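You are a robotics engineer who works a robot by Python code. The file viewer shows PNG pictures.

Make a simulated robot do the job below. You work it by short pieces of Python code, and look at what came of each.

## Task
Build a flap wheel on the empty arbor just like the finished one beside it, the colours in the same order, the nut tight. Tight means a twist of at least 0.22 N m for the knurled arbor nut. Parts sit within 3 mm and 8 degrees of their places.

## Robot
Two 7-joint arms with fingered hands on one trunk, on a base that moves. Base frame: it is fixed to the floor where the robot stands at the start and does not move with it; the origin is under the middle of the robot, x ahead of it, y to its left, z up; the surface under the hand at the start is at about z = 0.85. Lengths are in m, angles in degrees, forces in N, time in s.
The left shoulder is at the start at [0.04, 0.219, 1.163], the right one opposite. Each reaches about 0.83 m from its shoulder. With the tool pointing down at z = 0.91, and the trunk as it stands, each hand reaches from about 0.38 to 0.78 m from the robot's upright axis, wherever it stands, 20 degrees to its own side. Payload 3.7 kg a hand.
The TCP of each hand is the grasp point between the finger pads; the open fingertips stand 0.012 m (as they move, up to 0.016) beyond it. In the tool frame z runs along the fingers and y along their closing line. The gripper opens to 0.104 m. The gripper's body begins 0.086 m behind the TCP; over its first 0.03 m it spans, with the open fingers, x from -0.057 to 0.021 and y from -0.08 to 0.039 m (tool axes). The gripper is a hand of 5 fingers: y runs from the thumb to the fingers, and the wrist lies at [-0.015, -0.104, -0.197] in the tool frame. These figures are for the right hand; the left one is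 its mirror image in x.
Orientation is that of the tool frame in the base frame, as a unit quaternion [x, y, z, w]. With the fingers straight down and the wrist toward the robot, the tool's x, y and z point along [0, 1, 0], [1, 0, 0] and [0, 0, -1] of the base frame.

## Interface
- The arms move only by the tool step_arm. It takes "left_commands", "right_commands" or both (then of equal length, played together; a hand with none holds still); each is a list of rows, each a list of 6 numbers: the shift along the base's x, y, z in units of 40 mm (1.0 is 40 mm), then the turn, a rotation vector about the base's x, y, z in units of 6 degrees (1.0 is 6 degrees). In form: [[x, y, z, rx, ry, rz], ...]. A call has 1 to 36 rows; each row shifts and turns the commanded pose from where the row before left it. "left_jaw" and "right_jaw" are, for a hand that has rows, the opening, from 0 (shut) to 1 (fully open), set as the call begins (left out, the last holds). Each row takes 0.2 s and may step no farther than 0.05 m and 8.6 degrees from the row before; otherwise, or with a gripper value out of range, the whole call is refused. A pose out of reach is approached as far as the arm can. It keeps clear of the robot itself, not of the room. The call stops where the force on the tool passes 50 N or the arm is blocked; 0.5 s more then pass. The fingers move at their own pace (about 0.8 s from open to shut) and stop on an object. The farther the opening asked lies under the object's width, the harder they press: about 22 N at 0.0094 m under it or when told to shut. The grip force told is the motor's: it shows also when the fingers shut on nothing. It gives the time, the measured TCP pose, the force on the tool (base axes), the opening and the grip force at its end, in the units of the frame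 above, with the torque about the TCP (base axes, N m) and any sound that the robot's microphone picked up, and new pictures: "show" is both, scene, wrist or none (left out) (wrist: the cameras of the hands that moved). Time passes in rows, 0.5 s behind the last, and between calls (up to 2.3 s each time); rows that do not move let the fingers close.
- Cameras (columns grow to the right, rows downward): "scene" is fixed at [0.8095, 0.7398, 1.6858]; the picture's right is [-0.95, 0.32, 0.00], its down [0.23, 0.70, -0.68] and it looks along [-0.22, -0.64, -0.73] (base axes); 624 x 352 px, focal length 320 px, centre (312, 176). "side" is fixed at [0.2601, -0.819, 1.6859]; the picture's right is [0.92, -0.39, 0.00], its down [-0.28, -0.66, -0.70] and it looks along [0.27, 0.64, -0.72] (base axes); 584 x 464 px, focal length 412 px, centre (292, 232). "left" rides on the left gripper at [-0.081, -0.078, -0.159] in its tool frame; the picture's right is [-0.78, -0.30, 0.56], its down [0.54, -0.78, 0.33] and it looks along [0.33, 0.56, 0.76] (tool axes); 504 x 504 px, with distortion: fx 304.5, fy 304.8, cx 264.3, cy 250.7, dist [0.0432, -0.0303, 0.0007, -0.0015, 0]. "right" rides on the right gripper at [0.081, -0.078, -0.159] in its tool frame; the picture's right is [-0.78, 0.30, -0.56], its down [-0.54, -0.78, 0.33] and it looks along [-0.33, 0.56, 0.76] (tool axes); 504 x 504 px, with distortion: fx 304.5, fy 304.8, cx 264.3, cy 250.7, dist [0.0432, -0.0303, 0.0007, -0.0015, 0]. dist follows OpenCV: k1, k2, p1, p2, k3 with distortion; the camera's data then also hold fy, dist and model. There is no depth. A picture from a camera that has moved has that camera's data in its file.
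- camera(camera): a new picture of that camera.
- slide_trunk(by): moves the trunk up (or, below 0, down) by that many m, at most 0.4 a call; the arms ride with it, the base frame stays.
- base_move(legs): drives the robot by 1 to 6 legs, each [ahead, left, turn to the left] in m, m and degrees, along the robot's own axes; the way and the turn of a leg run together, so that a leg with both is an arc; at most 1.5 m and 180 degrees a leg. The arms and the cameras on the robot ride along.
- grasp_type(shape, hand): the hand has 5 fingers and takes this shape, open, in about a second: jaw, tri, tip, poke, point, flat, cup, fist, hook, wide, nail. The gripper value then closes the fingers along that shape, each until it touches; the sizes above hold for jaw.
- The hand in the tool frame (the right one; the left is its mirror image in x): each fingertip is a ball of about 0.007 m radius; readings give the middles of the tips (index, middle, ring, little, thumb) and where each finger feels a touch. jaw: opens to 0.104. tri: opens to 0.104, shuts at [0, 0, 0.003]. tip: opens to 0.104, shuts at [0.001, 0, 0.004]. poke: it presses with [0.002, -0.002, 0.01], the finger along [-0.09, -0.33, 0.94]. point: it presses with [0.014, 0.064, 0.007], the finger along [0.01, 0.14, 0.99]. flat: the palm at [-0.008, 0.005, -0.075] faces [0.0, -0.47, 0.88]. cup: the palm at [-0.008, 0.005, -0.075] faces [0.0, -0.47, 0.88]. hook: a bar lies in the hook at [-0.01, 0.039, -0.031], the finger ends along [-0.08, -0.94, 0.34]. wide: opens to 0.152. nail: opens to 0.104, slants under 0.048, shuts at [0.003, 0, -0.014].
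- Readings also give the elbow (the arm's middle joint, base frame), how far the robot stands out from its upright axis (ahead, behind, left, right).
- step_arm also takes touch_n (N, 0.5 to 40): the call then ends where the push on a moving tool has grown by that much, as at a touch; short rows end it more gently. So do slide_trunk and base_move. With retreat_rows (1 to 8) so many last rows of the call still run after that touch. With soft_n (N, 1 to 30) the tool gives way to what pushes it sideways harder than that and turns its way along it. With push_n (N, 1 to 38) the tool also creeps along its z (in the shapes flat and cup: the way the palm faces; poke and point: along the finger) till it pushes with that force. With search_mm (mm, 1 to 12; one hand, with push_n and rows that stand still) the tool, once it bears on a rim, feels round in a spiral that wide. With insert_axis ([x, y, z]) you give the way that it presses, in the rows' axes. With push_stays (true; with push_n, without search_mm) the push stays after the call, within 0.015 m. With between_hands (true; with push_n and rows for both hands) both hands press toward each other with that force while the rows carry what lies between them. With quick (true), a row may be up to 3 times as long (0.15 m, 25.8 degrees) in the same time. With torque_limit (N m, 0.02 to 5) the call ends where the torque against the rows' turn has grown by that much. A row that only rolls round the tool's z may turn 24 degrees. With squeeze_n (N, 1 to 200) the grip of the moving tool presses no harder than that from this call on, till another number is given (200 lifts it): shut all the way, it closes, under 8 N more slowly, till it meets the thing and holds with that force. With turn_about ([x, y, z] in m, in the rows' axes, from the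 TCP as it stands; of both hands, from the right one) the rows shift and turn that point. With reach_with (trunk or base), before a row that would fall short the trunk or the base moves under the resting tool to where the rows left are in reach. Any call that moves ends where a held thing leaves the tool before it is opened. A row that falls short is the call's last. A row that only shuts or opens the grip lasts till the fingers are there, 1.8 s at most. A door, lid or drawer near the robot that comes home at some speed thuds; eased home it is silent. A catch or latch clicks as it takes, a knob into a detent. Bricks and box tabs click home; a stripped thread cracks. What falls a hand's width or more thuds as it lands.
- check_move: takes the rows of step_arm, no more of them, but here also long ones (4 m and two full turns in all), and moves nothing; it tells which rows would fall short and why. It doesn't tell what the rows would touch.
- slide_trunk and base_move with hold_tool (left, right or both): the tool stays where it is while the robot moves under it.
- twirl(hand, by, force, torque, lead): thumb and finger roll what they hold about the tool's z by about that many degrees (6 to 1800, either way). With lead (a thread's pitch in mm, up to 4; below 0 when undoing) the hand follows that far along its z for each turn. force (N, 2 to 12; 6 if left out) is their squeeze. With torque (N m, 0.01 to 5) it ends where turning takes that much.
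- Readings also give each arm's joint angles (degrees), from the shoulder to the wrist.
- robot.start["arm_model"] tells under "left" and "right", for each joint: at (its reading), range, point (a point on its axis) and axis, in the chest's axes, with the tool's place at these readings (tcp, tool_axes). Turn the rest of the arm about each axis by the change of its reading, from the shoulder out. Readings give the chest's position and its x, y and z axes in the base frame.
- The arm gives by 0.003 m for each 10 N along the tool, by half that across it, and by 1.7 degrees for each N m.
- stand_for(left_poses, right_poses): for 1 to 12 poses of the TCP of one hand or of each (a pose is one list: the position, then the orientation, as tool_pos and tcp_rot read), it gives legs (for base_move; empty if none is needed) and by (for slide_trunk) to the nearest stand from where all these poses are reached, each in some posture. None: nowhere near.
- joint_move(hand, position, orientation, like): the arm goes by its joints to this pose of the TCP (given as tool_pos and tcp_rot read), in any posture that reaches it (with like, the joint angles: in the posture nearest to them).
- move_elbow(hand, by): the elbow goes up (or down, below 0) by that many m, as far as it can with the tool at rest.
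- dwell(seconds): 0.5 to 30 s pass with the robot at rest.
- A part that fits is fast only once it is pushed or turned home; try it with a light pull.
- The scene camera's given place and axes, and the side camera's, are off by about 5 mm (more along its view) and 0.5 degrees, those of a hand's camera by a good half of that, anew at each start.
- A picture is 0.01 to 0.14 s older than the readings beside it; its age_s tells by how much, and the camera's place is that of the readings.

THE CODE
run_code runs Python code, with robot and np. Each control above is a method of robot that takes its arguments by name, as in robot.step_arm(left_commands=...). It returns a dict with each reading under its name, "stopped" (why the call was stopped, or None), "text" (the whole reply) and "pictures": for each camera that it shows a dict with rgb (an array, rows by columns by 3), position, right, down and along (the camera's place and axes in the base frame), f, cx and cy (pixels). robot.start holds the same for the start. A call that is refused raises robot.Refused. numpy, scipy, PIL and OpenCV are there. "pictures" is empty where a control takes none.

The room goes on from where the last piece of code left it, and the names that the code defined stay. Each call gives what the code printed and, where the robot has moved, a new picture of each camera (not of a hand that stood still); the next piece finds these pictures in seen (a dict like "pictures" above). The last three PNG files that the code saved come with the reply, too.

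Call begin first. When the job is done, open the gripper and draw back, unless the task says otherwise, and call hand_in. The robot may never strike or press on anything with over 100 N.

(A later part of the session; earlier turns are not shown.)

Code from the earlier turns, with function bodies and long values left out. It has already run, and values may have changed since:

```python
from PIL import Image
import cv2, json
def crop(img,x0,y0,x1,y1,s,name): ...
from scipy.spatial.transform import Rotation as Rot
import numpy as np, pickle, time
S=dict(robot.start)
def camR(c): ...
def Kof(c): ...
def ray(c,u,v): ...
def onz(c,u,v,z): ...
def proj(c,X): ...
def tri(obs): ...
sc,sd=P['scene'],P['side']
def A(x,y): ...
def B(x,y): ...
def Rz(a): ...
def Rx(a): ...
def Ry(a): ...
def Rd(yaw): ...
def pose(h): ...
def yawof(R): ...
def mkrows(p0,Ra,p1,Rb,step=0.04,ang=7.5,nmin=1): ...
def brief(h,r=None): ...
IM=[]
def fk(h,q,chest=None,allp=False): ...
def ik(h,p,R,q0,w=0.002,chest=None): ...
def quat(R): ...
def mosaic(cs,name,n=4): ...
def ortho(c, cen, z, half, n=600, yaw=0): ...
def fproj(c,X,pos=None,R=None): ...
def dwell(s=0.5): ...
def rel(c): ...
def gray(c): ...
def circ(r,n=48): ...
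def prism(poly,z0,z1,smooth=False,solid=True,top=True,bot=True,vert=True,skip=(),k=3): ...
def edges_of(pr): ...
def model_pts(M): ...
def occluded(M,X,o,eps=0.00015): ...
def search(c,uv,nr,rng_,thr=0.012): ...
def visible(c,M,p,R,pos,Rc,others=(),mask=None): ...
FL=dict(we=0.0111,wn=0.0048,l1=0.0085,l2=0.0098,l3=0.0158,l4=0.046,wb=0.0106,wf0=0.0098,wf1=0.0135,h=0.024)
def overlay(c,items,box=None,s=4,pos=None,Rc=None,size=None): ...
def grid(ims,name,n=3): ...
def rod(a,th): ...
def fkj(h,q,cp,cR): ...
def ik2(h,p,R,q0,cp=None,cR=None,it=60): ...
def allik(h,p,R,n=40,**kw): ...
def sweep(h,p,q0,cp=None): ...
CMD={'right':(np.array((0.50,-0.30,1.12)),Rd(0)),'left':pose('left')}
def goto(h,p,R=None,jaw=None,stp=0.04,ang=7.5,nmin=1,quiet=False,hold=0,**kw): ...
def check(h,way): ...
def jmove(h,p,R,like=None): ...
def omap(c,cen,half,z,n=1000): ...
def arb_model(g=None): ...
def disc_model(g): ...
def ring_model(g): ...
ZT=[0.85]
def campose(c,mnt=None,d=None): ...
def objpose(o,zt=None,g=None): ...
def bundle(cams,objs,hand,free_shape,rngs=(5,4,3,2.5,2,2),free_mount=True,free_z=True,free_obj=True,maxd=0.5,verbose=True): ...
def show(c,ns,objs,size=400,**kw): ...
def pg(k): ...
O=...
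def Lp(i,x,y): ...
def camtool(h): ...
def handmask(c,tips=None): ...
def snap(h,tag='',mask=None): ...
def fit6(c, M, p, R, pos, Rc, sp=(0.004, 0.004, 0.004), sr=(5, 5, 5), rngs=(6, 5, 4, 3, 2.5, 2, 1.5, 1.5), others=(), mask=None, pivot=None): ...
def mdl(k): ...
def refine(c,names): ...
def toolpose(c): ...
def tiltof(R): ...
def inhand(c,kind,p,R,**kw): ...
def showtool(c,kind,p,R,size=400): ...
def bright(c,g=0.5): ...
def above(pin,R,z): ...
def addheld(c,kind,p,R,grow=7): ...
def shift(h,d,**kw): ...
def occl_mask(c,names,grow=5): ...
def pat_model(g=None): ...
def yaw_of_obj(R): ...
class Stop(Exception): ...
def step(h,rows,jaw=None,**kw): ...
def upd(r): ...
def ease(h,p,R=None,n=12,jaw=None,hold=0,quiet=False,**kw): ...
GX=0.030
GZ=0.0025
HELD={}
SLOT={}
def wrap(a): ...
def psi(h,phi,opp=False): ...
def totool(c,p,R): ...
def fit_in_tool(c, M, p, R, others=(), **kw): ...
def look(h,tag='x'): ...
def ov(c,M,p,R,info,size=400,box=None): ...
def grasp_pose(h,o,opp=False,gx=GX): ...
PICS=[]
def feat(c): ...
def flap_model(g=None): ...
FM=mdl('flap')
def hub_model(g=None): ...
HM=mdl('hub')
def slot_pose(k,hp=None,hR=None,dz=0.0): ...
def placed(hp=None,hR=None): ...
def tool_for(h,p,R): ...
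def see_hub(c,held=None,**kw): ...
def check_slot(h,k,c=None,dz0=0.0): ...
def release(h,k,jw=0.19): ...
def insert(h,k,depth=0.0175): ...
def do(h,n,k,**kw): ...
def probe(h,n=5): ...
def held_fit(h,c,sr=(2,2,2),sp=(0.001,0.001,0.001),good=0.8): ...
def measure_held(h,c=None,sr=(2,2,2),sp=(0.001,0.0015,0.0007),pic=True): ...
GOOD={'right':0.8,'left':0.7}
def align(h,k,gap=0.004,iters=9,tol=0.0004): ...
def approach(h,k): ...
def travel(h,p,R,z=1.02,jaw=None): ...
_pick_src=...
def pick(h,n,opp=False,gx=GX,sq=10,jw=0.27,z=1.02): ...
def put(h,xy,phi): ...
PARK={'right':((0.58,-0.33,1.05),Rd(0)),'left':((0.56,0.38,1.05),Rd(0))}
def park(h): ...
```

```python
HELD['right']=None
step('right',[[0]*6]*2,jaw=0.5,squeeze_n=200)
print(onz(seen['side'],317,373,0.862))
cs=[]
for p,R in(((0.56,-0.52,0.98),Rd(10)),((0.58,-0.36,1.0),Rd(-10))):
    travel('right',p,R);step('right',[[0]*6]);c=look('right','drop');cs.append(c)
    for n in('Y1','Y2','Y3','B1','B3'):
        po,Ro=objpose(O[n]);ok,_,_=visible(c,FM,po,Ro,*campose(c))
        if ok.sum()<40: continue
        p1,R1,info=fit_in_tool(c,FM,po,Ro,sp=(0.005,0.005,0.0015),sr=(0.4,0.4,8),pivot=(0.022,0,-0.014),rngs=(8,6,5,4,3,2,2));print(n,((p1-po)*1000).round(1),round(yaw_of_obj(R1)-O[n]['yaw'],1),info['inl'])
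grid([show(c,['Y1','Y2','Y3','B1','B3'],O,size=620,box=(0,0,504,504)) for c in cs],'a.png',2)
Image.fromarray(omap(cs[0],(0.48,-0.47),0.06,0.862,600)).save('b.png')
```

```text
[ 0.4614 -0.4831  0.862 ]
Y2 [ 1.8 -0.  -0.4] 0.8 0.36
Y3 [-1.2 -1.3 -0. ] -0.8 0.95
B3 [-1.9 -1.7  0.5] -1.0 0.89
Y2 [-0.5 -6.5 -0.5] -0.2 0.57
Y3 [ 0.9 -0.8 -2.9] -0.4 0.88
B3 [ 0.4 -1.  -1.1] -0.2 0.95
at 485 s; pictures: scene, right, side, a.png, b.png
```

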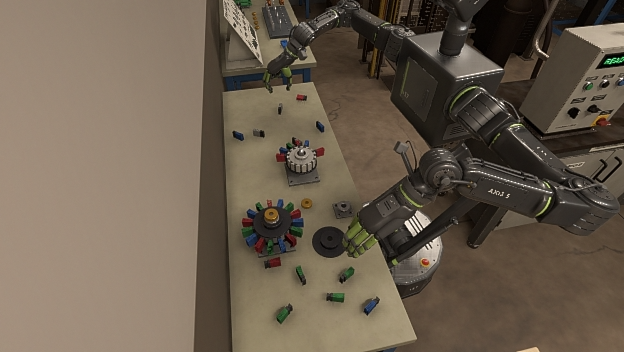

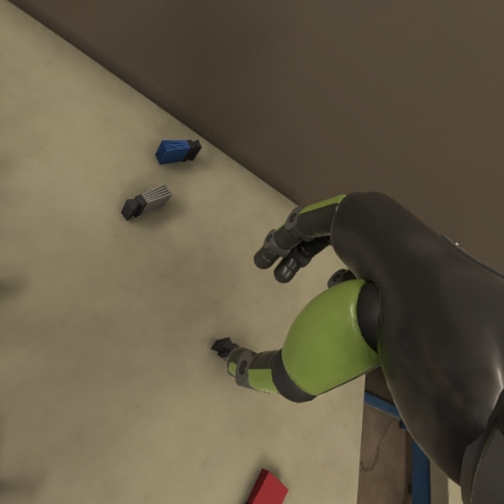

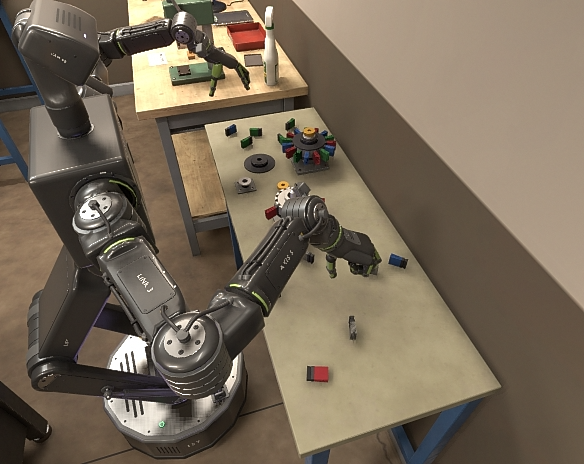

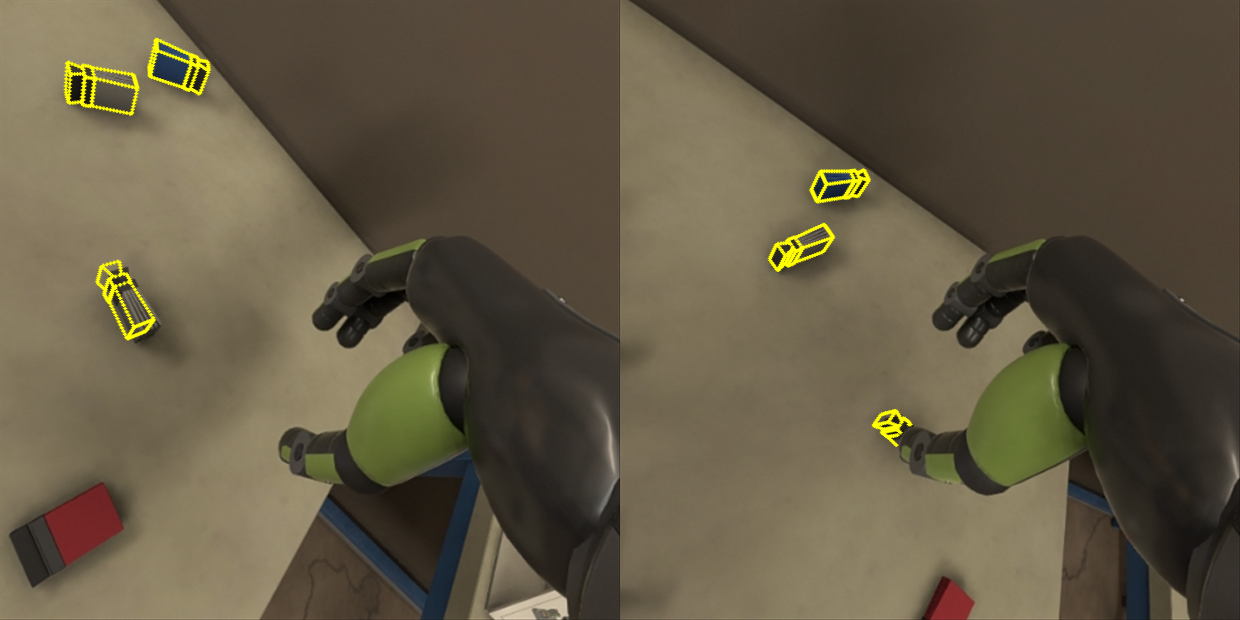

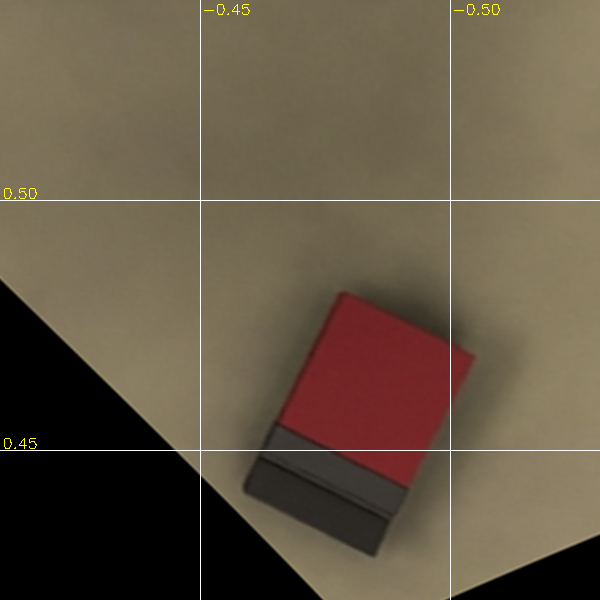

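```python
O['Y2']['y']-=0.0055
travel('right',(0.60,-0.48,1.05),Rd(0))
upd(robot.grasp_type(shape='tri',hand='left'))
for n,opp in(('B1',False),('B3',False),('B5',False),('G2',False),('G3',False),('G3',True),('G4',True),('G5',False)):
    p,R=grasp_pose('left',O[n],opp);print(n,opp,p,round(yawof(R)),check('left',[(p+[0,0,0.14],R),(p,R)])['text'].split('\n')[0])
for k in range(8):
    p,R=slot_pose(k);p=p+R@[0.03,0,0.01];R=Rd(24*k-90);print(k,check('left',[(p+[0,0,0.08],R),(p,R)])['text'].split('\n')[0])
```

```text
B1 False [ 0.4472 -0.2365  0.8761] 13 left hand would fall short: row 1, 2 (row 1: joint 2 at its end (1 is at the shoulder); short by 0.048 m and 1.0 degrees; no clear posture reaches the last pose from here; it does with the base -0.071 m ahead and -0.071 to the left; it does with the tool turned by [-15.0, -3.0, 0.0] degrees about the base axes; with reach_with the robot looks for a place from which the rows are in reach)
B3 False [ 0.7715 -0.2859  0.8761] 42 left hand would fall short: row 1, 2 (row 1: joint 2 at its end (1 is at the shoulder); short by 0.178 m and 10.0 degrees; no clear posture reaches the last pose from here; it does with the base 0.212 m ahead and -0.212 to the left; with reach_with the robot looks for a place from which the rows are in reach)
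B5 False [0.5703 0.4872 0.8761] -66 every row is in reach
G2 False [0.6371 0.4374 0.8761] 68 every row is in reach
G3 False [0.5857 0.3843 0.8761] 114 every row is in reach
G3 True [0.5857 0.3843 0.8761] -66 every row is in reach
G4 True [0.7111 0.3412 0.8761] 4 every row is in reach
G5 False [0.7854 0.4372 0.8761] -59 left hand would fall short: row 1, 2 (row 1: the arm is stretched; short by 0.039 m and 9.0 degrees; no clear posture reaches the last pose from here; it does with the base 0.2 m ahead and 0.0 to the left; with reach_with the robot looks for a place from which the rows are in reach)
0 every row is in reach
1 every row is in reach
2 every row is in reach
3 every row is in reach
4 every row is in reach
5 every row is in reach
6 every row is in reach
7 every row is in reach
at 489 s; pictures: scene, right, side
```

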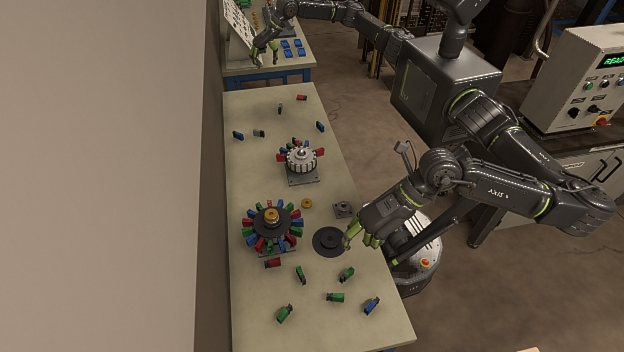

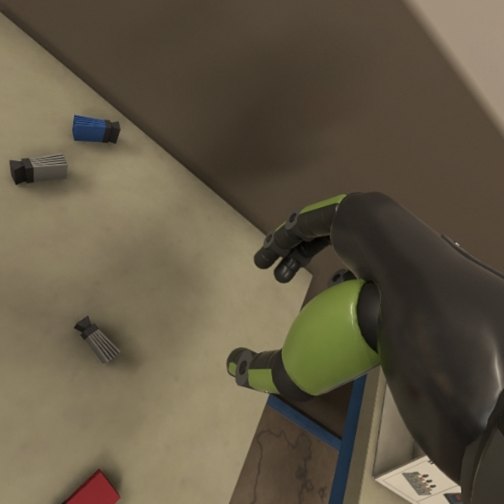

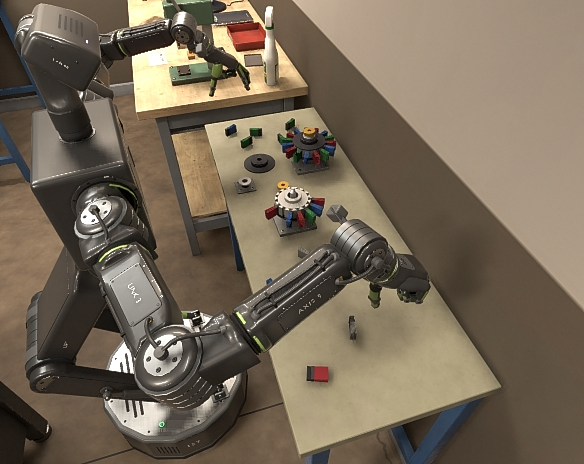

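```python
exec(_pick_src.replace("sq=10","sq=6,lift=0.04").replace("step(h,[[0]*6]*2,jaw=0.008,squeeze_n=200);","").replace("shift(h,(0,0,0.012),stp=0.004,quiet=True);shift(h,(0,0,0.04),stp=0.015,hold=1,quiet=True)","shift(h,(0,0,0.008),stp=0.003,quiet=True);shift(h,(0,0,lift),stp=0.012,hold=1,quiet=True)"))
PICS.clear()
try:
    pick('left','G2',lift=0.0)
    for i in range(5):
        step('left',[[0.3,0,0,0,0,0.6],[0,0.3,0,0,0,0.6],[-0.3,0,0,0,0,-0.6],[0,-0.3,0,0,0,-0.6]]*2+[[0]*6]);measure_held('left',pic=(i==4));print(S['left_finger_force'],S['left_touch'])
finally: grid(PICS,'a.png',3)
```

```text
dev 0.0047 0.3: resync
G2 seen [-1.4  0.7 -3. ] yaw 158.5 121 0.21 0.86
  grip 0.0079 5.4 [[-0.0081, 0.0035, 0.0032], [0.0095, 0.0051, 0.0039], None, None, [0.0004, -0.0071, 0.0028]]
  held [-29.3  -1.6  -1.8] yaw 88.0 up [ 2.4 -0.3] 86 0.26 0.84 w 0.0073
  held [-29.3  -1.4  -1.5] yaw 87.8 up [ 2.6 -0.4] 85 0.25 0.82 w 0.0072
6.4 [[-0.0081, 0.0029, 0.0041], [0.0104, 0.0057, 0.004], None, None, [0.0002, -0.0082, 0.003]]
  held [-29.3  -1.3  -1.2] yaw 88.1 up [ 2.4 -0.7] 87 0.31 0.83 w 0.0072
5.8 [[-0.0075, 0.003, 0.0039], [0.0098, 0.0047, 0.0039], None, None, [-0.0004, -0.0079, 0.0032]]
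  held [-29.1  -1.2  -1.3] yaw 87.9 up [ 2.7 -0.4] 86 0.28 0.81 w 0.0072
6.2 [[-0.0081, 0.0029, 0.0045], [0.0101, 0.0047, 0.004], None, None, [0.0, -0.0076, 0.0025]]
  held [-29.1  -1.1  -1.1] yaw 88.0 up [ 2.8 -0.5] 86 0.25 0.77 w 0.0072
5.9 [[-0.0082, 0.0027, 0.004], [0.0094, 0.005, 0.0038], None, None, [0.0004, -0.0077, 0.0031]]
  held [-29.5  -0.5  -0.3] yaw 89.3 up [ 1.3 -1.2] 91 0.26 0.8 w 0.0064
6.1 [[-0.0089, 0.0034, 0.0044], [0.0094, 0.005, 0.0049], None, None, [0.0007, -0.0084, 0.0033]]
at 511 s; pictures: scene, left, side, a.png
```

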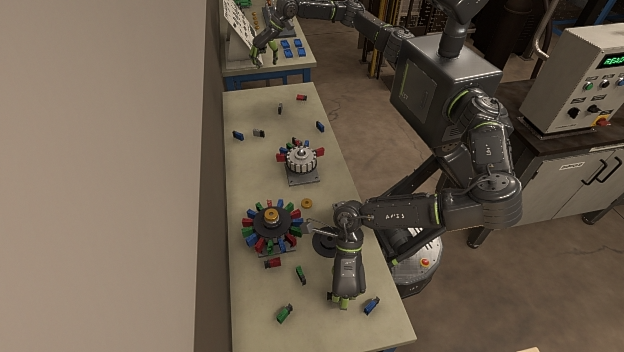

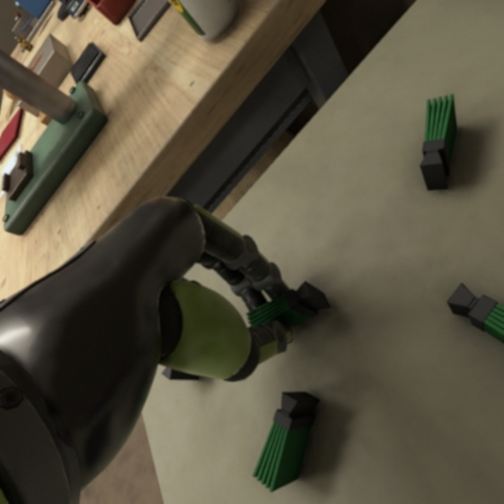

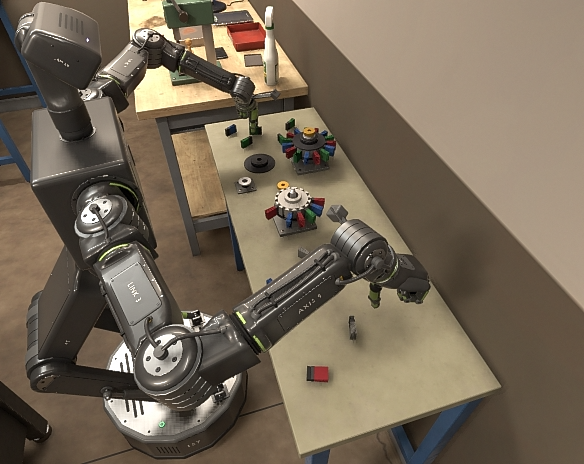

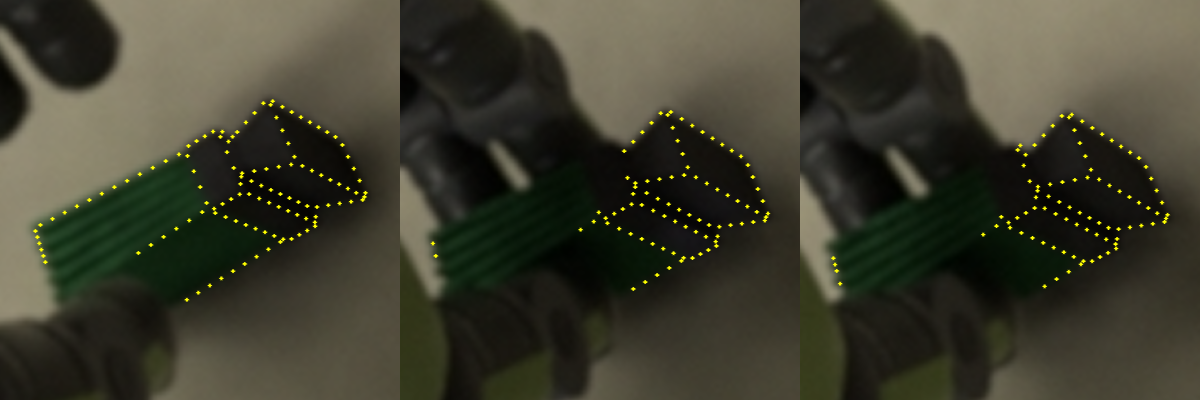

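```python
def feat_mode(c,mode):
    f=c['rgb'].astype(np.float32)/255
    c['feat']=cv2.GaussianBlur(np.sqrt(f+0.01) if mode=='sqrt' else f*(1.7),(0,0),0.5)
Ls=[c for c in IM if c['hand']=='left'][-7:]
c0=Ls[0]
for mode in('sqrt','raw'):
    feat_mode(c0,mode);pos,Rc=campose(c0)
    p1,R1,info=fit6(c0,FM,*objpose(O['G2']),pos,Rc,sp=(0.004,0.004,0.004),sr=(0.4,0.4,5),pivot=(0.022,0,-0.014));print(mode,'table',((p1-objpose(O['G2'])[0])*1000).round(1),info['inl'],info['sd'][2],c0['tp']-c0['cp'])
    for c in Ls[1:]:
        feat_mode(c,mode);p1,R1,info=inhand(c,'flap',np.array([-0.0293,-0.0016,-0.002]),HELD['left'][2],sp=(0.003,0.003,0.003),sr=(3,3,3),pivot=(GX,0,-0.006),rngs=(4,3,2.5,2,1.5,1.5));print('  ',(p1*1000).round(1),info['inl'],info['med'])
```

```text
sqrt table [ 0.3  1.9 -3.5] 0.85 0.0007632862933065353 [ 0.0008 -0.0006  0.0006]
   [-29.2  -1.4  -1.4] 0.86 0.25
   [-29.1  -1.2  -1.1] 0.83 0.24
   [-29.2  -1.2  -1. ] 0.82 0.3
   [-29.1  -1.2  -1.2] 0.83 0.27
   [-29.2  -1.1  -1.2] 0.77 0.27
   [-29.4  -0.4  -0.1] 0.79 0.25
raw table [ 0.6  1.  -1.7] 0.85 0.0007429984355075832 [ 0.0008 -0.0006  0.0006]
   [-29.4  -1.7  -2.2] 0.82 0.22
   [-29.3  -1.4  -1.8] 0.81 0.2
   [-29.3  -1.4  -1.7] 0.79 0.27
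   [-29.4  -1.6  -2.2] 0.84 0.26
   [-29.3  -1.3  -1.9] 0.81 0.23
   [-29.9  -0.9  -1.6] 0.78 0.26
at 511 s; pictures: none, as the robot has not moved
```

```python
def feat(c):
    if 'feat' not in c: c['feat']=cv2.GaussianBlur(c['rgb'].astype(np.float32)/255*1.7,(0,0),0.5)
    return c['feat']
ANCH={}
_hf0=held_fit
def held_fit(h,c,sr=(2,2,2),sp=(0.001,0.001,0.001),good=0.8):
    n,pin,Rin=HELD[h]
    if n in ANCH:
        d=pin-camtool(h)[0];pin=pin+d/d[2]*(ANCH[n]-pin[2])*0.6;HELD[h]=[n,pin,Rin]
    t=_hf0(h,c,sr,sp,good)
    if n not in ANCH and t[2]['inl']>0.55: ANCH[n]=t[0][2]
    return t
_pk=pick
def pick(h,n,**kw):
    ANCH.pop(n,None);return _pk(h,n,**kw)
HELD['left'][1]=np.array([-0.0296,-0.0012,-0.0021]);ANCH['G2']=-0.0021
PICS.clear()
try: do('left','G2',6)
finally: grid(PICS,'a.png',3)
```

```text
held [-29.7  -0.6  -2.6] yaw 88.9 up [1.5 0.4] 88 0.19 0.85 w 0.0079
  align 0 err [ 0.51  1.82 -1.56] rot [-0.2 -0.3 -0.1] hub [-1.5 -1.1  0.2] yaw -0.68 0.83 pin [-29.5  -0.4  -2.3] 0.82
  align 1 err [ 0.43  0.03 -0.15] rot [ 0.1 -0.4 -0.2] hub [-1.6 -0.6 -0. ] yaw -0.52 0.82 pin [-29.5  -0.4  -2.2] 0.81
left t 524.9 p [0.5352 0.0128 0.9591] yaw 54.7 tilt 1.7 F [0.3, -0.2, 2.0] M [-0.01, -0.01, -0.03] w 0.0076 gf 6.3 stop stopped in row 8 (left hand): the force on the tool changed by as much as was asked; the commanded pose now lies on the row's line, as far along as the tool got
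  touch at depth 2.9 mm [0.3, -0.2, 2.0] [[-0.0087, 0.0041, 0.0043], [0.0091, 0.0063, 0.0042], None, None, [-0.0001, -0.007, 0.0035]]
  held [-29.5   0.7  -2.6] yaw 90.2 up [1.7 1.6] 90 0.2 0.91 w 0.0073
  align 0 err [-0.99 -1.46  0.19] rot [-0.1 -1.1 -1.6] hub [1.1 0.4 2.1] yaw -0.45 0.85 pin [-29.4   0.7  -2.4] 0.88
  align 1 err [-0.61  0.59 -0.48] rot [-0.2 -0.  -0.2] hub [ 1.2 -0.4  1.5] yaw -0.45 0.84 pin [-29.3   0.9  -2.3] 0.84
  align 2 err [-0.04 -0.9  -0.5 ] rot [-1.7  0.2  0. ] hub [1.  0.3 1. ] yaw -0.49 0.84 pin [-28.9   1.   -2.1] 0.88
  align 3 err [-0.3  -0.21  0.45] rot [-0.2  0.2  0.1] hub [1.1 0.1 1.5] yaw -0.57 0.85 pin [-29.    1.1  -2. ] 0.82
  slot 6 off [ 1.2  0.1 10.1] rot [-2.8  3.7  0.5] 122 0.65 hub yaw -0.45 0.82
Traceback (most recent call last):
  File "code68", line 19, in <module>
    try: do('left','G2',6)
         ~~^^^^^^^^^^^^^^^
  File "code57", line 19, in do
    if d[2]>0.0025 or fi['inl']<0.5: raise Stop('not seated')
                                     ^^^^^^^^^^^^^^^^^^^^^^^^
Stop: not seated
at 538 s; pictures: scene, left, side, a.png
```

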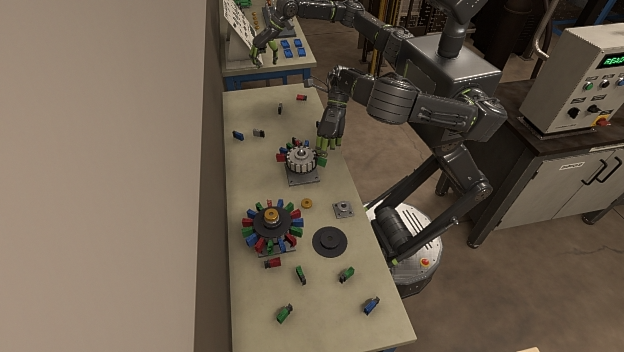

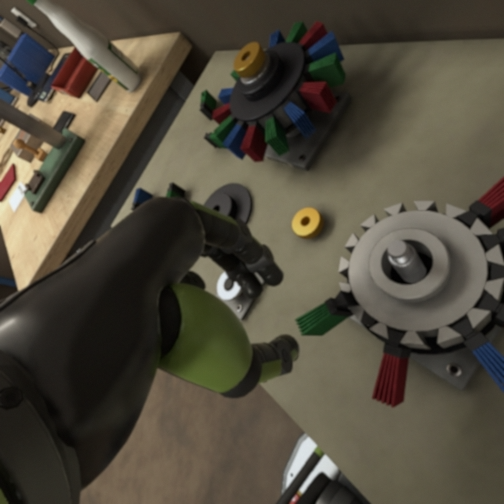

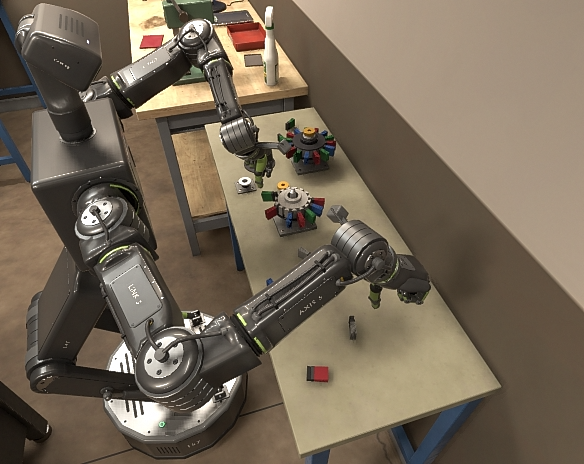

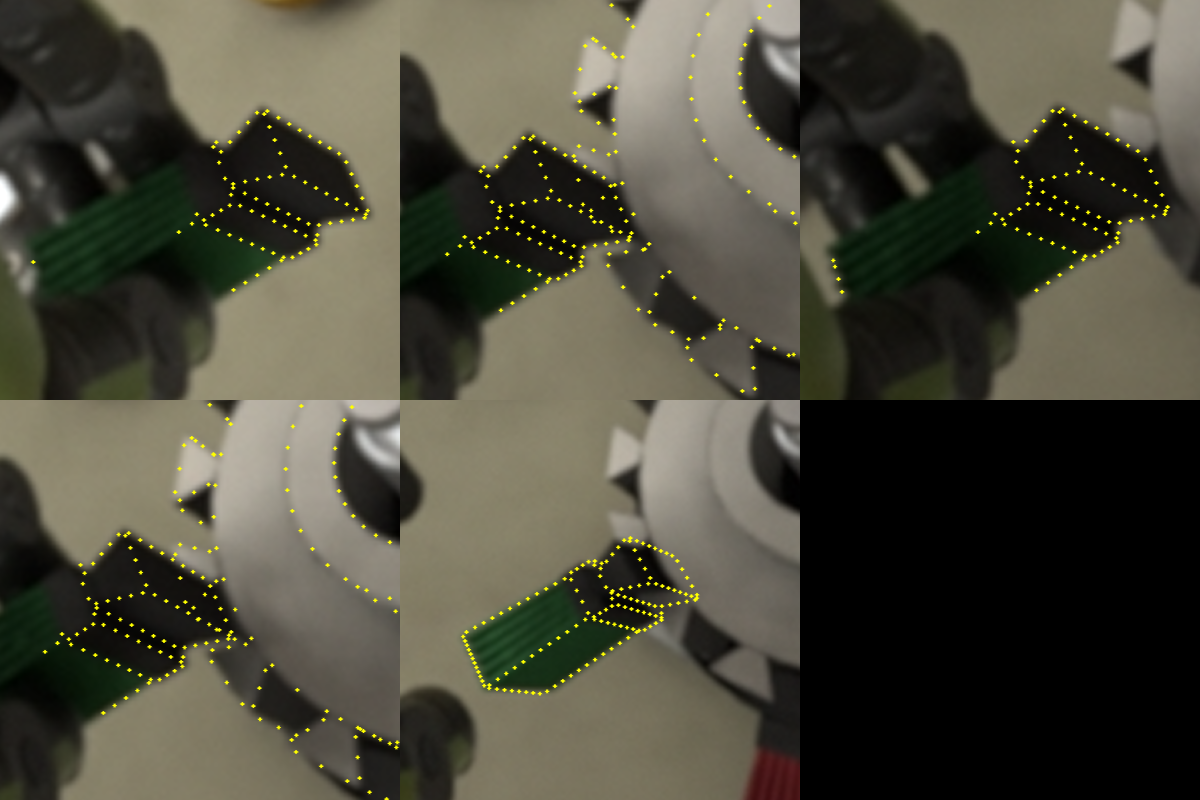

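```python
def press(h,k,f=5):
    Rt=Rd(yawof(CMD[h][1]));goto(h,np.r_[CMD[h][0][:2],max(CMD[h][0][2],1.01)],Rt,quiet=True)
    upd(robot.grasp_type(shape='poke',hand=h))
    p,R=slot_pose(k);tip=np.array([0.002*(1 if h=='right' else -1),-0.002,0.01]);pt=p+R@np.array([0.0055,0,0])-Rt@tip
    goto(h,pt+[0,0,0.06],Rt,quiet=True);goto(h,pt+[0,0,0.02],Rt,stp=0.012,hold=1,quiet=True)
    c=look(h);hp,hR,info=see_hub(c);d=hp-objpose(O['hub'])[0];print('  hub seen',(d*1000).round(1),info['inl'],S[h+'_fingertips'][0])
    if info['inl']>0.6: pt=pt+np.r_[d[:2],0]
    goto(h,pt+[0,0,0.018],Rt,quiet=True)
    r=goto(h,pt+[0,0,-0.005],Rt,stp=0.0015,touch_n=f,quiet=True);print('  pressed to',((CMD[h][0]-pt)*1000).round(1),S[h+'_touch'])
    goto(h,pt+[0,0,0.06],Rt,stp=0.015,quiet=True)
    upd(robot.grasp_type(shape='tri',hand=h))
    goto(h,p+R@np.array([0.042,0,0.055]),Rt,jaw=0.3,hold=1,quiet=True)
    return check_slot(h,k)
def do(h,n,k,**kw):
    assert 'GBR'[k%3]==n[0] and k not in SLOT
    if not HELD.get(h): pick(h,n,**kw)
    assert HELD[h][0]==n
    approach(h,k);insert(h,k);release(h,k);d,rv,fi=check_slot(h,k);O[n]['placed']=True
    if fi['inl']<0.5 or d[2]>0.016: raise Stop('not seated')
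    if d[2]>0.002: d,rv,fi=press(h,k)
    if d[2]>0.002: raise Stop('not seated')
PICS.clear()
try: press('left',6)
finally: grid(PICS,'a.png',2)
```

```text
hub seen [ 0.5 -0.7  2.7] 0.83 [-0.0013, 0.0001, 0.0033]
left t 546.1 p [ 0.5532 -0.0006  0.9469] yaw 52.9 tilt 0.3 F [0.0, -0.6, -0.8] M [0.0, 0.0, -0.03] w 0.0002 gf 0.1 stop stopped in row 15 (left hand): the force on the tool changed by as much as was asked; the commanded pose now lies on the row's line, as far along as the tool got
  pressed to [-0.2 -1.2  1.1] [[-0.0002, 0.0032, 0.0097], None, None, None, None]
  slot 6 off [ 0.4 -0.4 -0.3] rot [-0.   4.1  0.8] 109 0.8 hub yaw 0.22 0.8
at 549 s; pictures: scene, left, side, a.png
```

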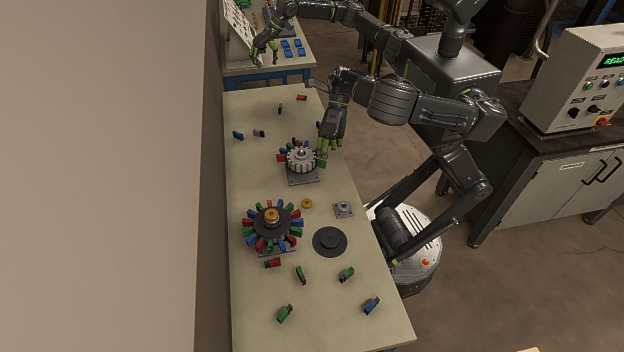

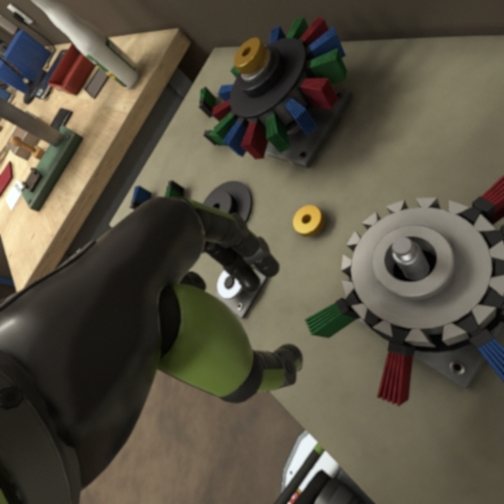

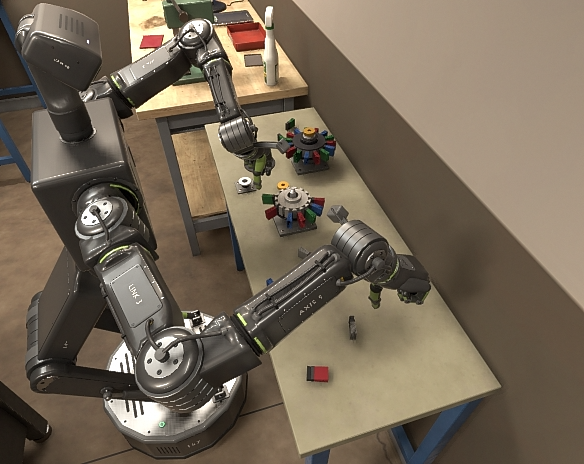

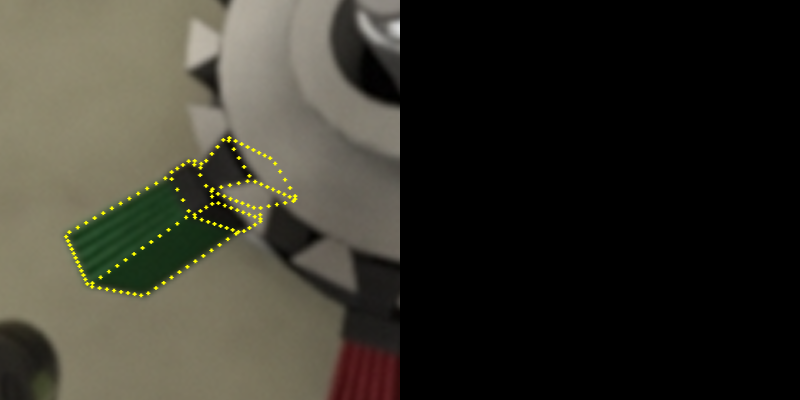

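```python
PICS.clear()
try:
    travel('left',(0.58,0.30,1.02),Rd(0))
    do('left','B5',1)
finally: grid(PICS,'a.png',3)
```

```text
B5 seen [ 1.  -2.5  0. ] yaw 24.6 131 0.18 0.83
  grip 0.008 6.1 [[-0.0093, 0.0078, 0.0029], [0.0081, 0.0071, 0.0048], None, None, [0.0, -0.0043, 0.0029]]
  held [-30.1   4.4  -3.2] yaw 94.7 up [2.6 0.8] 84 0.18 0.79 w 0.0073
  held [-29.7   3.   -3.3] yaw 94.1 up [-1.  1.] 85 0.17 0.88 w 0.0075
  align 0 err [0.12 1.04 0.21] rot [-0.1  0.5 -0.4] hub [-0.3  1.1  1.9] yaw 0.11 0.85 pin [-29.8   3.2  -3. ] 0.79
  align 1 err [-0.38  0.74  0.11] rot [-0.2  0.7 -1.5] hub [-0.6  1.2  2. ] yaw 0.13 0.84 pin [-29.8   3.8  -3. ] 0.82
  align 2 err [-0.22 -0.48 -0.66] rot [-0.9 -1.   0.9] hub [-1.   1.1  1.9] yaw 0.12 0.85 pin [-29.7   3.3  -3.7] 0.88
  align 3 err [ 0.18 -0.31  0.35] rot [0.  0.3 0. ] hub [-0.5  0.9  2.1] yaw 0.19 0.82 pin [-29.7   3.5  -3.2] 0.79
left t 583.3 p [0.656  0.0016 0.9587] yaw -70.4 tilt 1.3 F [2.0, -0.2, 1.4] M [0.01, 0.04, 0.01] w 0.0071 gf 6.1 stop stopped in row 9 (left hand): the force on the tool changed by as much as was asked; the commanded pose now lies on the row's line, as far along as the tool got
  touch at depth 5.0 mm [2.0, -0.2, 1.4] [[-0.0092, 0.006, 0.0037], [0.0078, 0.0055, 0.0042], None, None, [-0.0004, -0.0052, 0.0022]]
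  held [-29.7   3.6  -3.2] yaw 95.0 up [-1.   1.2] 87 0.18 0.86 w 0.0071
  align 0 err [-0.72  0.63 -1.58] rot [ 1.3  0.1 -0.3] hub [-1.5  0.7  2.5] yaw 0.18 0.81 pin [-29.7   3.7  -3.1] 0.84
  align 1 err [-0.02  0.58 -0.63] rot [-1.5  1.9 -1.5] hub [-1.1  1.1  1.5] yaw 0.24 0.83 pin [-30.2   4.8  -2.2] 0.83
  align 2 err [ 0.66  0.24 -0.48] rot [ 0.  -0.1 -0.1] hub [-0.9  1.7  1.8] yaw 0.16 0.81 pin [-30.4   4.5  -2.7] 0.82
  align 3 err [ 0.19 -0.4  -1.17] rot [ 0.8 -1.5  0.1] hub [-1.1  0.9  1.7] yaw 0.13 0.81 pin [-30.2   4.2  -3.7] 0.86
  align 4 err [-0.31  0.81  0.19] rot [ 0.3 -0.   0.2] hub [-1.6  1.4  2. ] yaw 0.17 0.84 pin [-30.1   4.4  -3.5] 0.82
  align 5 err [-0.24 -0.19  0.05] rot [ 0.2 -0.1  0.3] hub [-1.5  1.   1.8] yaw 0.13 0.82 pin [-30.    4.4  -3.4] 0.83
left t 595.1 p [0.6574 0.0022 0.959 ] yaw -72.3 tilt 0.6 F [1.4, 0.2, 0.9] M [-0.01, -0.05, 0.03] w 0.0062 gf 6.3 stop stopped in row 9 (left hand): the force on the tool changed by as much as was asked; the commanded pose now lies on the row's line, as far along as the tool got
  touch at depth 4.0 mm [1.4, 0.2, 0.9] [[-0.0087, 0.0069, 0.0043], [0.0077, 0.0055, 0.0045], None, None, [-0.0002, -0.0051, 0.0026]]
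  held [-29.8   4.2  -3.6] yaw 95.9 up [-0.5  1.3] 84 0.18 0.8 w 0.0062
  align 0 err [ 0.94 -0.98 -0.87] rot [-0.  -0.2  0.5] hub [0.1 0.9 2.7] yaw 0.18 0.82 pin [-29.7   4.4  -3.3] 0.8
  align 1 err [-0.7  -0.29 -0.29] rot [ 0.  -0.4  0.7] hub [-0.5  0.4  2.4] yaw 0.09 0.84 pin [-29.6   4.3  -3.3] 0.85
  align 2 err [ 0.31 -0.18  0.29] rot [-0.1 -0.3  0.6] hub [0.1 0.4 2.7] yaw 0.17 0.8 pin [-29.6   4.5  -3.2] 0.82
left t 602.2 p [0.6569 0.0021 0.9591] yaw -72.3 tilt 1.1 F [0.8, -0.5, 0.9] M [0.03, -0.02, 0.0] w 0.006 gf 5.6 stop stopped in row 9 (left hand): the force on the tool changed by as much as was asked; the commanded pose now lies on the row's line, as far along as the tool got
  touch at depth 5.1 mm [0.8, -0.5, 0.9] [[-0.009, 0.0074, 0.0036], [0.0081, 0.0061, 0.0036], None, None, [0.0006, -0.0042, 0.0024]]
  held [-29.5   4.9  -3.5] yaw 96.7 up [-0.4  1.8] 87 0.15 0.84 w 0.0063
Traceback (most recent call last):
  File "code70", line 5, in <module>
    do('left','B5',1)
    ~~^^^^^^^^^^^^^^^
  File "code69", line 19, in do
    approach(h,k);insert(h,k);release(h,k);d,rv,fi=check_slot(h,k);O[n]['placed']=True
                  ~~~~~~^^^^^
  File "code57", line 13, in insert
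    raise Stop('no insertion')
Stop: no insertion
at 603 s; pictures: scene, left, side, a.png
```

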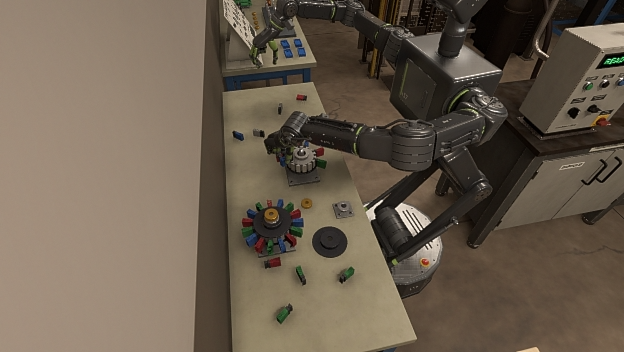

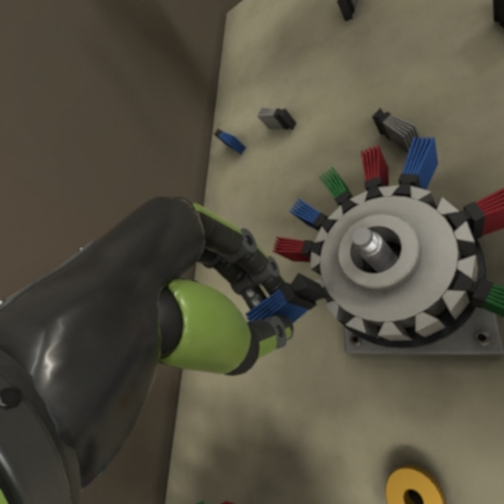

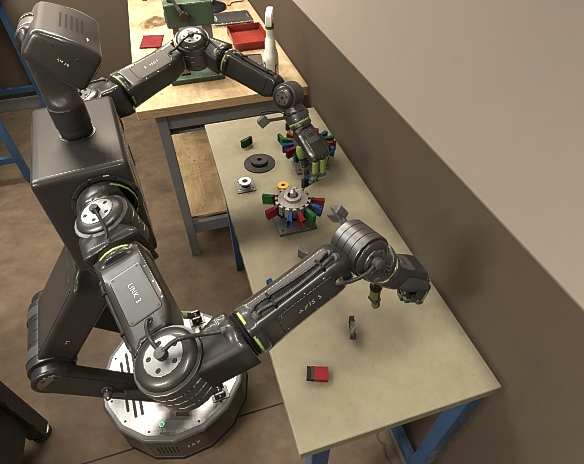

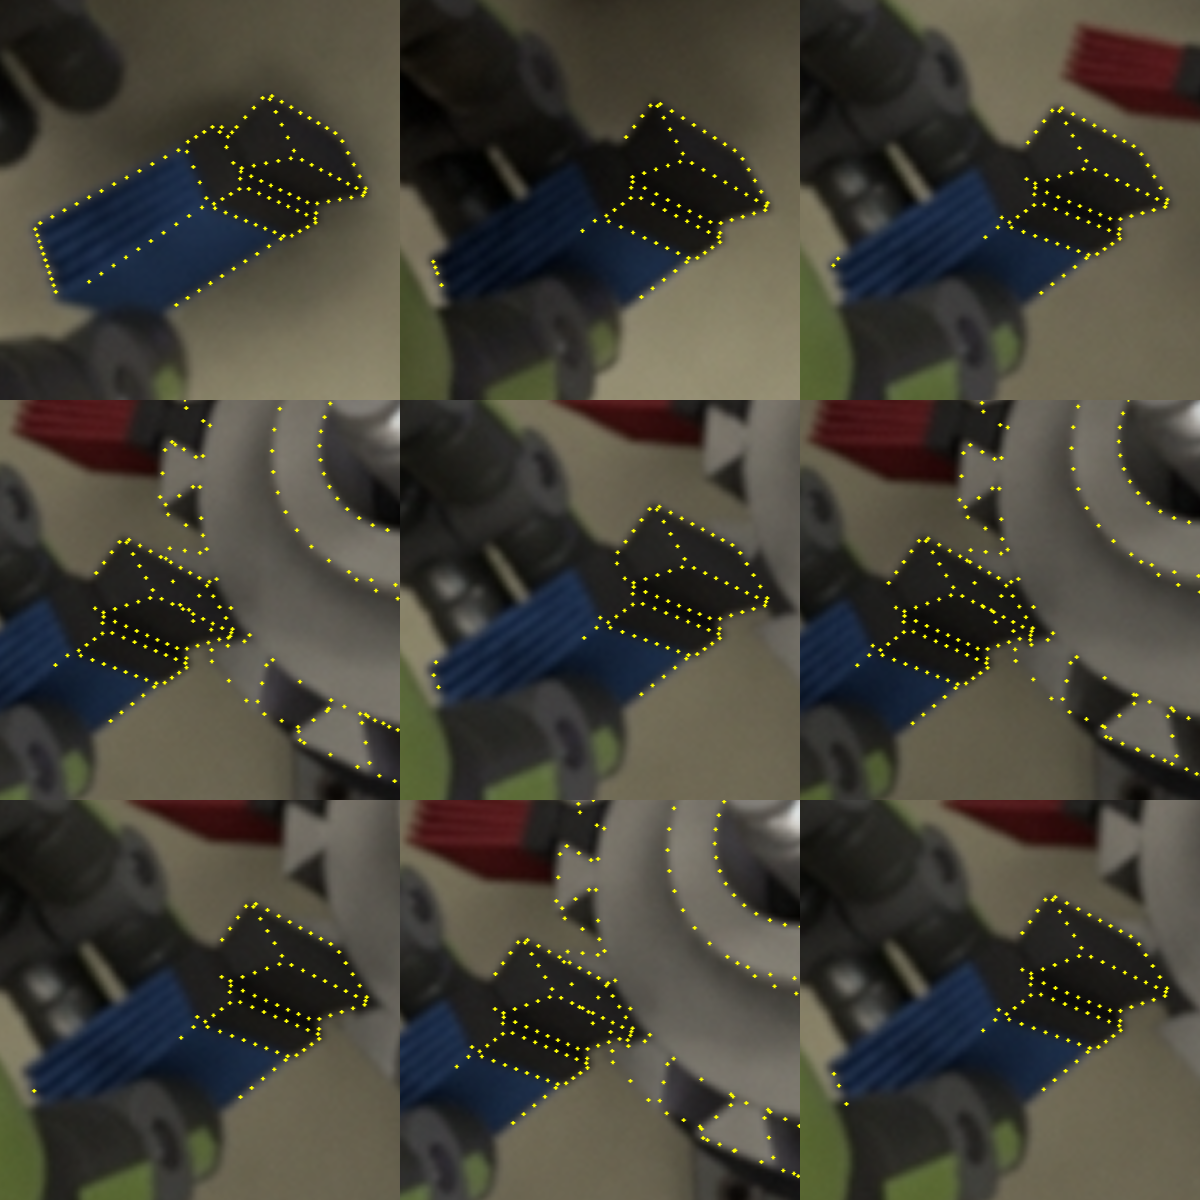

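```python
def wiggle(h,radii=(0.0007,0.0013),n=8):
    pts=[np.zeros(2)]
    for r_ in radii:
        pts+=[r_*np.array([np.cos(a),np.sin(a)]) for a in np.arange(n+1)*2*np.pi/n]
    pts.append(np.zeros(2));d=np.diff(np.array(pts),axis=0)
    step(h,[[x/0.04,y/0.04,0,0,0,0] for x,y in d])
def rel_err(h,k,c=None):
    c=c or look(h);n,pin0,Rin0=HELD[h];hp,hR,info=see_hub(c,HELD[h]);pc,Rc=camtool(h)
    oth=[(HM,c['tRm'].T@(hp-c['cp']),c['tRm'].T@hR)]
    pin,Rin,fi=inhand(c,'flap',pin0,Rin0,sp=(0.0007,0.001,0.0004),sr=(2,4,2),pivot=(GX,0,-0.006),rngs=(4,3,2.5,2,1.5,1.5),others=oth)
    ps,Rs=slot_pose(k,hp,hR,FL['h']);pf,Rf=c['cp']+c['tRm']@pin,c['tRm']@Rin;ref=np.array([0.004,0,-FL['h']]);e=Rs.T@((pf+Rf@ref)-(ps+Rs@ref))
    print('  root at (rad,tan,z)',(e*1000).round(2),fi['inl'],S[h+'_force'])
    m=fproj(c,pf+Rf@ref,*info['cam'])[0];PICS.append(overlay(c,[(FM,pf,Rf)],pos=info['cam'][0],Rc=info['cam'][1],size=400,box=(m[0]-30,m[1]-35,m[0]+30,m[1]+25)));return e
def insert(h,k,depth=0.0175,tries=4,first=0):
    for attempt in range(first,tries):
        e=align(h,k,gap=0.003)
        z0=CMD[h][0][2]+e[2]-0.003
        p0,Ra=CMD[h]
        if attempt>0:
            goto(h,np.r_[p0[:2],z0-0.0022],stp=0.001,hold=1,quiet=True);rel_err(h,k)
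            wiggle(h);rel_err(h,k)
        r=goto(h,np.r_[p0[:2],z0-depth],stp=0.0015,touch_n=2.5,quiet=True)
        got=z0-CMD[h][0][2]
        if not r['stopped']: return got
        print('  touch at depth %.1f mm'%(got*1000),S[h+'_force'])
        if got>0.011: return got
        goto(h,np.r_[p0[:2],z0+0.005],Ra,stp=0.003,hold=1,quiet=True);measure_held(h,sr=(4,4,4),pic=False)
    raise Stop('no insertion')
def finish(h,k):
    n=HELD[h][0];release(h,k);d,rv,fi=check_slot(h,k);O[n]['placed']=True
    if fi['inl']<0.5 or d[2]>0.016: raise Stop('not seated')
    if d[2]>0.002: d,rv,fi=press(h,k)
    if d[2]>0.002: raise Stop('not seated')
PICS.clear()
try:
    insert('left',1,first=1,tries=3);finish('left',1)
finally: grid(PICS,'a.png',3)
```

```text
align 0 err [ 0.28  1.42 -3.35] rot [-0.1 -0.8  0. ] hub [-0.6  1.3  2.4] yaw 0.23 0.83 pin [-29.5   4.9  -3.3] 0.85
  align 1 err [-0.65  0.07  0.19] rot [ 0.  -0.8 -0.2] hub [-1.1  1.1  2.5] yaw 0.13 0.84 pin [-29.4   5.   -3.3] 0.84
  align 2 err [-0.33 -0.28  0.02] rot [-0.1 -0.7  0.5] hub [-1.   1.2  2.5] yaw 0.15 0.82 pin [-29.3   4.6  -3.2] 0.87
  root at (rad,tan,z) [-0.3   0.44 -1.63] 0.88 [0.1, 0.4, 0.3]
  root at (rad,tan,z) [-0.31  0.13 -1.58] 0.84 [0.5, 0.7, -0.1]
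left t 613.3 p [0.6556 0.002  0.9584] yaw -72.3 tilt 1.1 F [0.6, 0.6, 0.7] M [-0.02, 0.02, -0.01] w 0.0063 gf 6.0 stop stopped in row 4 (left hand): the force on the tool changed by as much as was asked; the commanded pose now lies on the row's line, as far along as the tool got
  touch at depth 5.6 mm [0.6, 0.6, 0.7]
  held [-29.2   4.5  -3.6] yaw 95.6 up [-0.2  2.5] 84 0.16 0.87 w 0.0063
  align 0 err [-0.74  0.01 -3.83] rot [-0.4 -1.2  0.5] hub [-1.7  1.2  0.7] yaw 0.19 0.84 pin [-29.2   4.7  -3.2] 0.88
  align 1 err [ 0.2  -0.77 -1.34] rot [-0.3 -0.1  0. ] hub [-1.   0.8  0.5] yaw 0.13 0.82 pin [-29.1   4.8  -3.2] 0.86
  align 2 err [-0.02 -0.18  0.06] rot [-0.1 -0.2 -0.1] hub [-1.1  0.7  1. ] yaw 0.17 0.82 pin [-29.1   4.7  -3.2] 0.81
  root at (rad,tan,z) [ 0.13  0.18 -1.41] 0.84 [0.7, -0.4, 0.3]
  root at (rad,tan,z) [ 0.03  0.34 -1.76] 0.81 [0.0, 0.2, -0.1]
left t 625.0 p [0.6557 0.0014 0.9596] yaw -71.8 tilt 2.0 F [1.3, 0.1, 1.3] M [-0.02, 0.03, -0.03] w 0.0063 gf 5.7 stop stopped in row 5 (left hand): the force on the tool changed by as much as was asked; the commanded pose now lies on the row's line, as far along as the tool got
  touch at depth 3.4 mm [1.3, 0.1, 1.3]
  held [-28.9   4.5  -3.8] yaw 95.5 up [-0.2  3.3] 84 0.15 0.88 w 0.0063
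Traceback (most recent call last):
  File "code71", line 37, in <module>
    insert('left',1,first=1,tries=3);finish('left',1)
    ~~~~~~^^^^^^^^^^^^^^^^^^^^^^^^^^
  File "code71", line 29, in insert
    raise Stop('no insertion')
Stop: no insertion
at 626 s; pictures: scene, side, a.png
```

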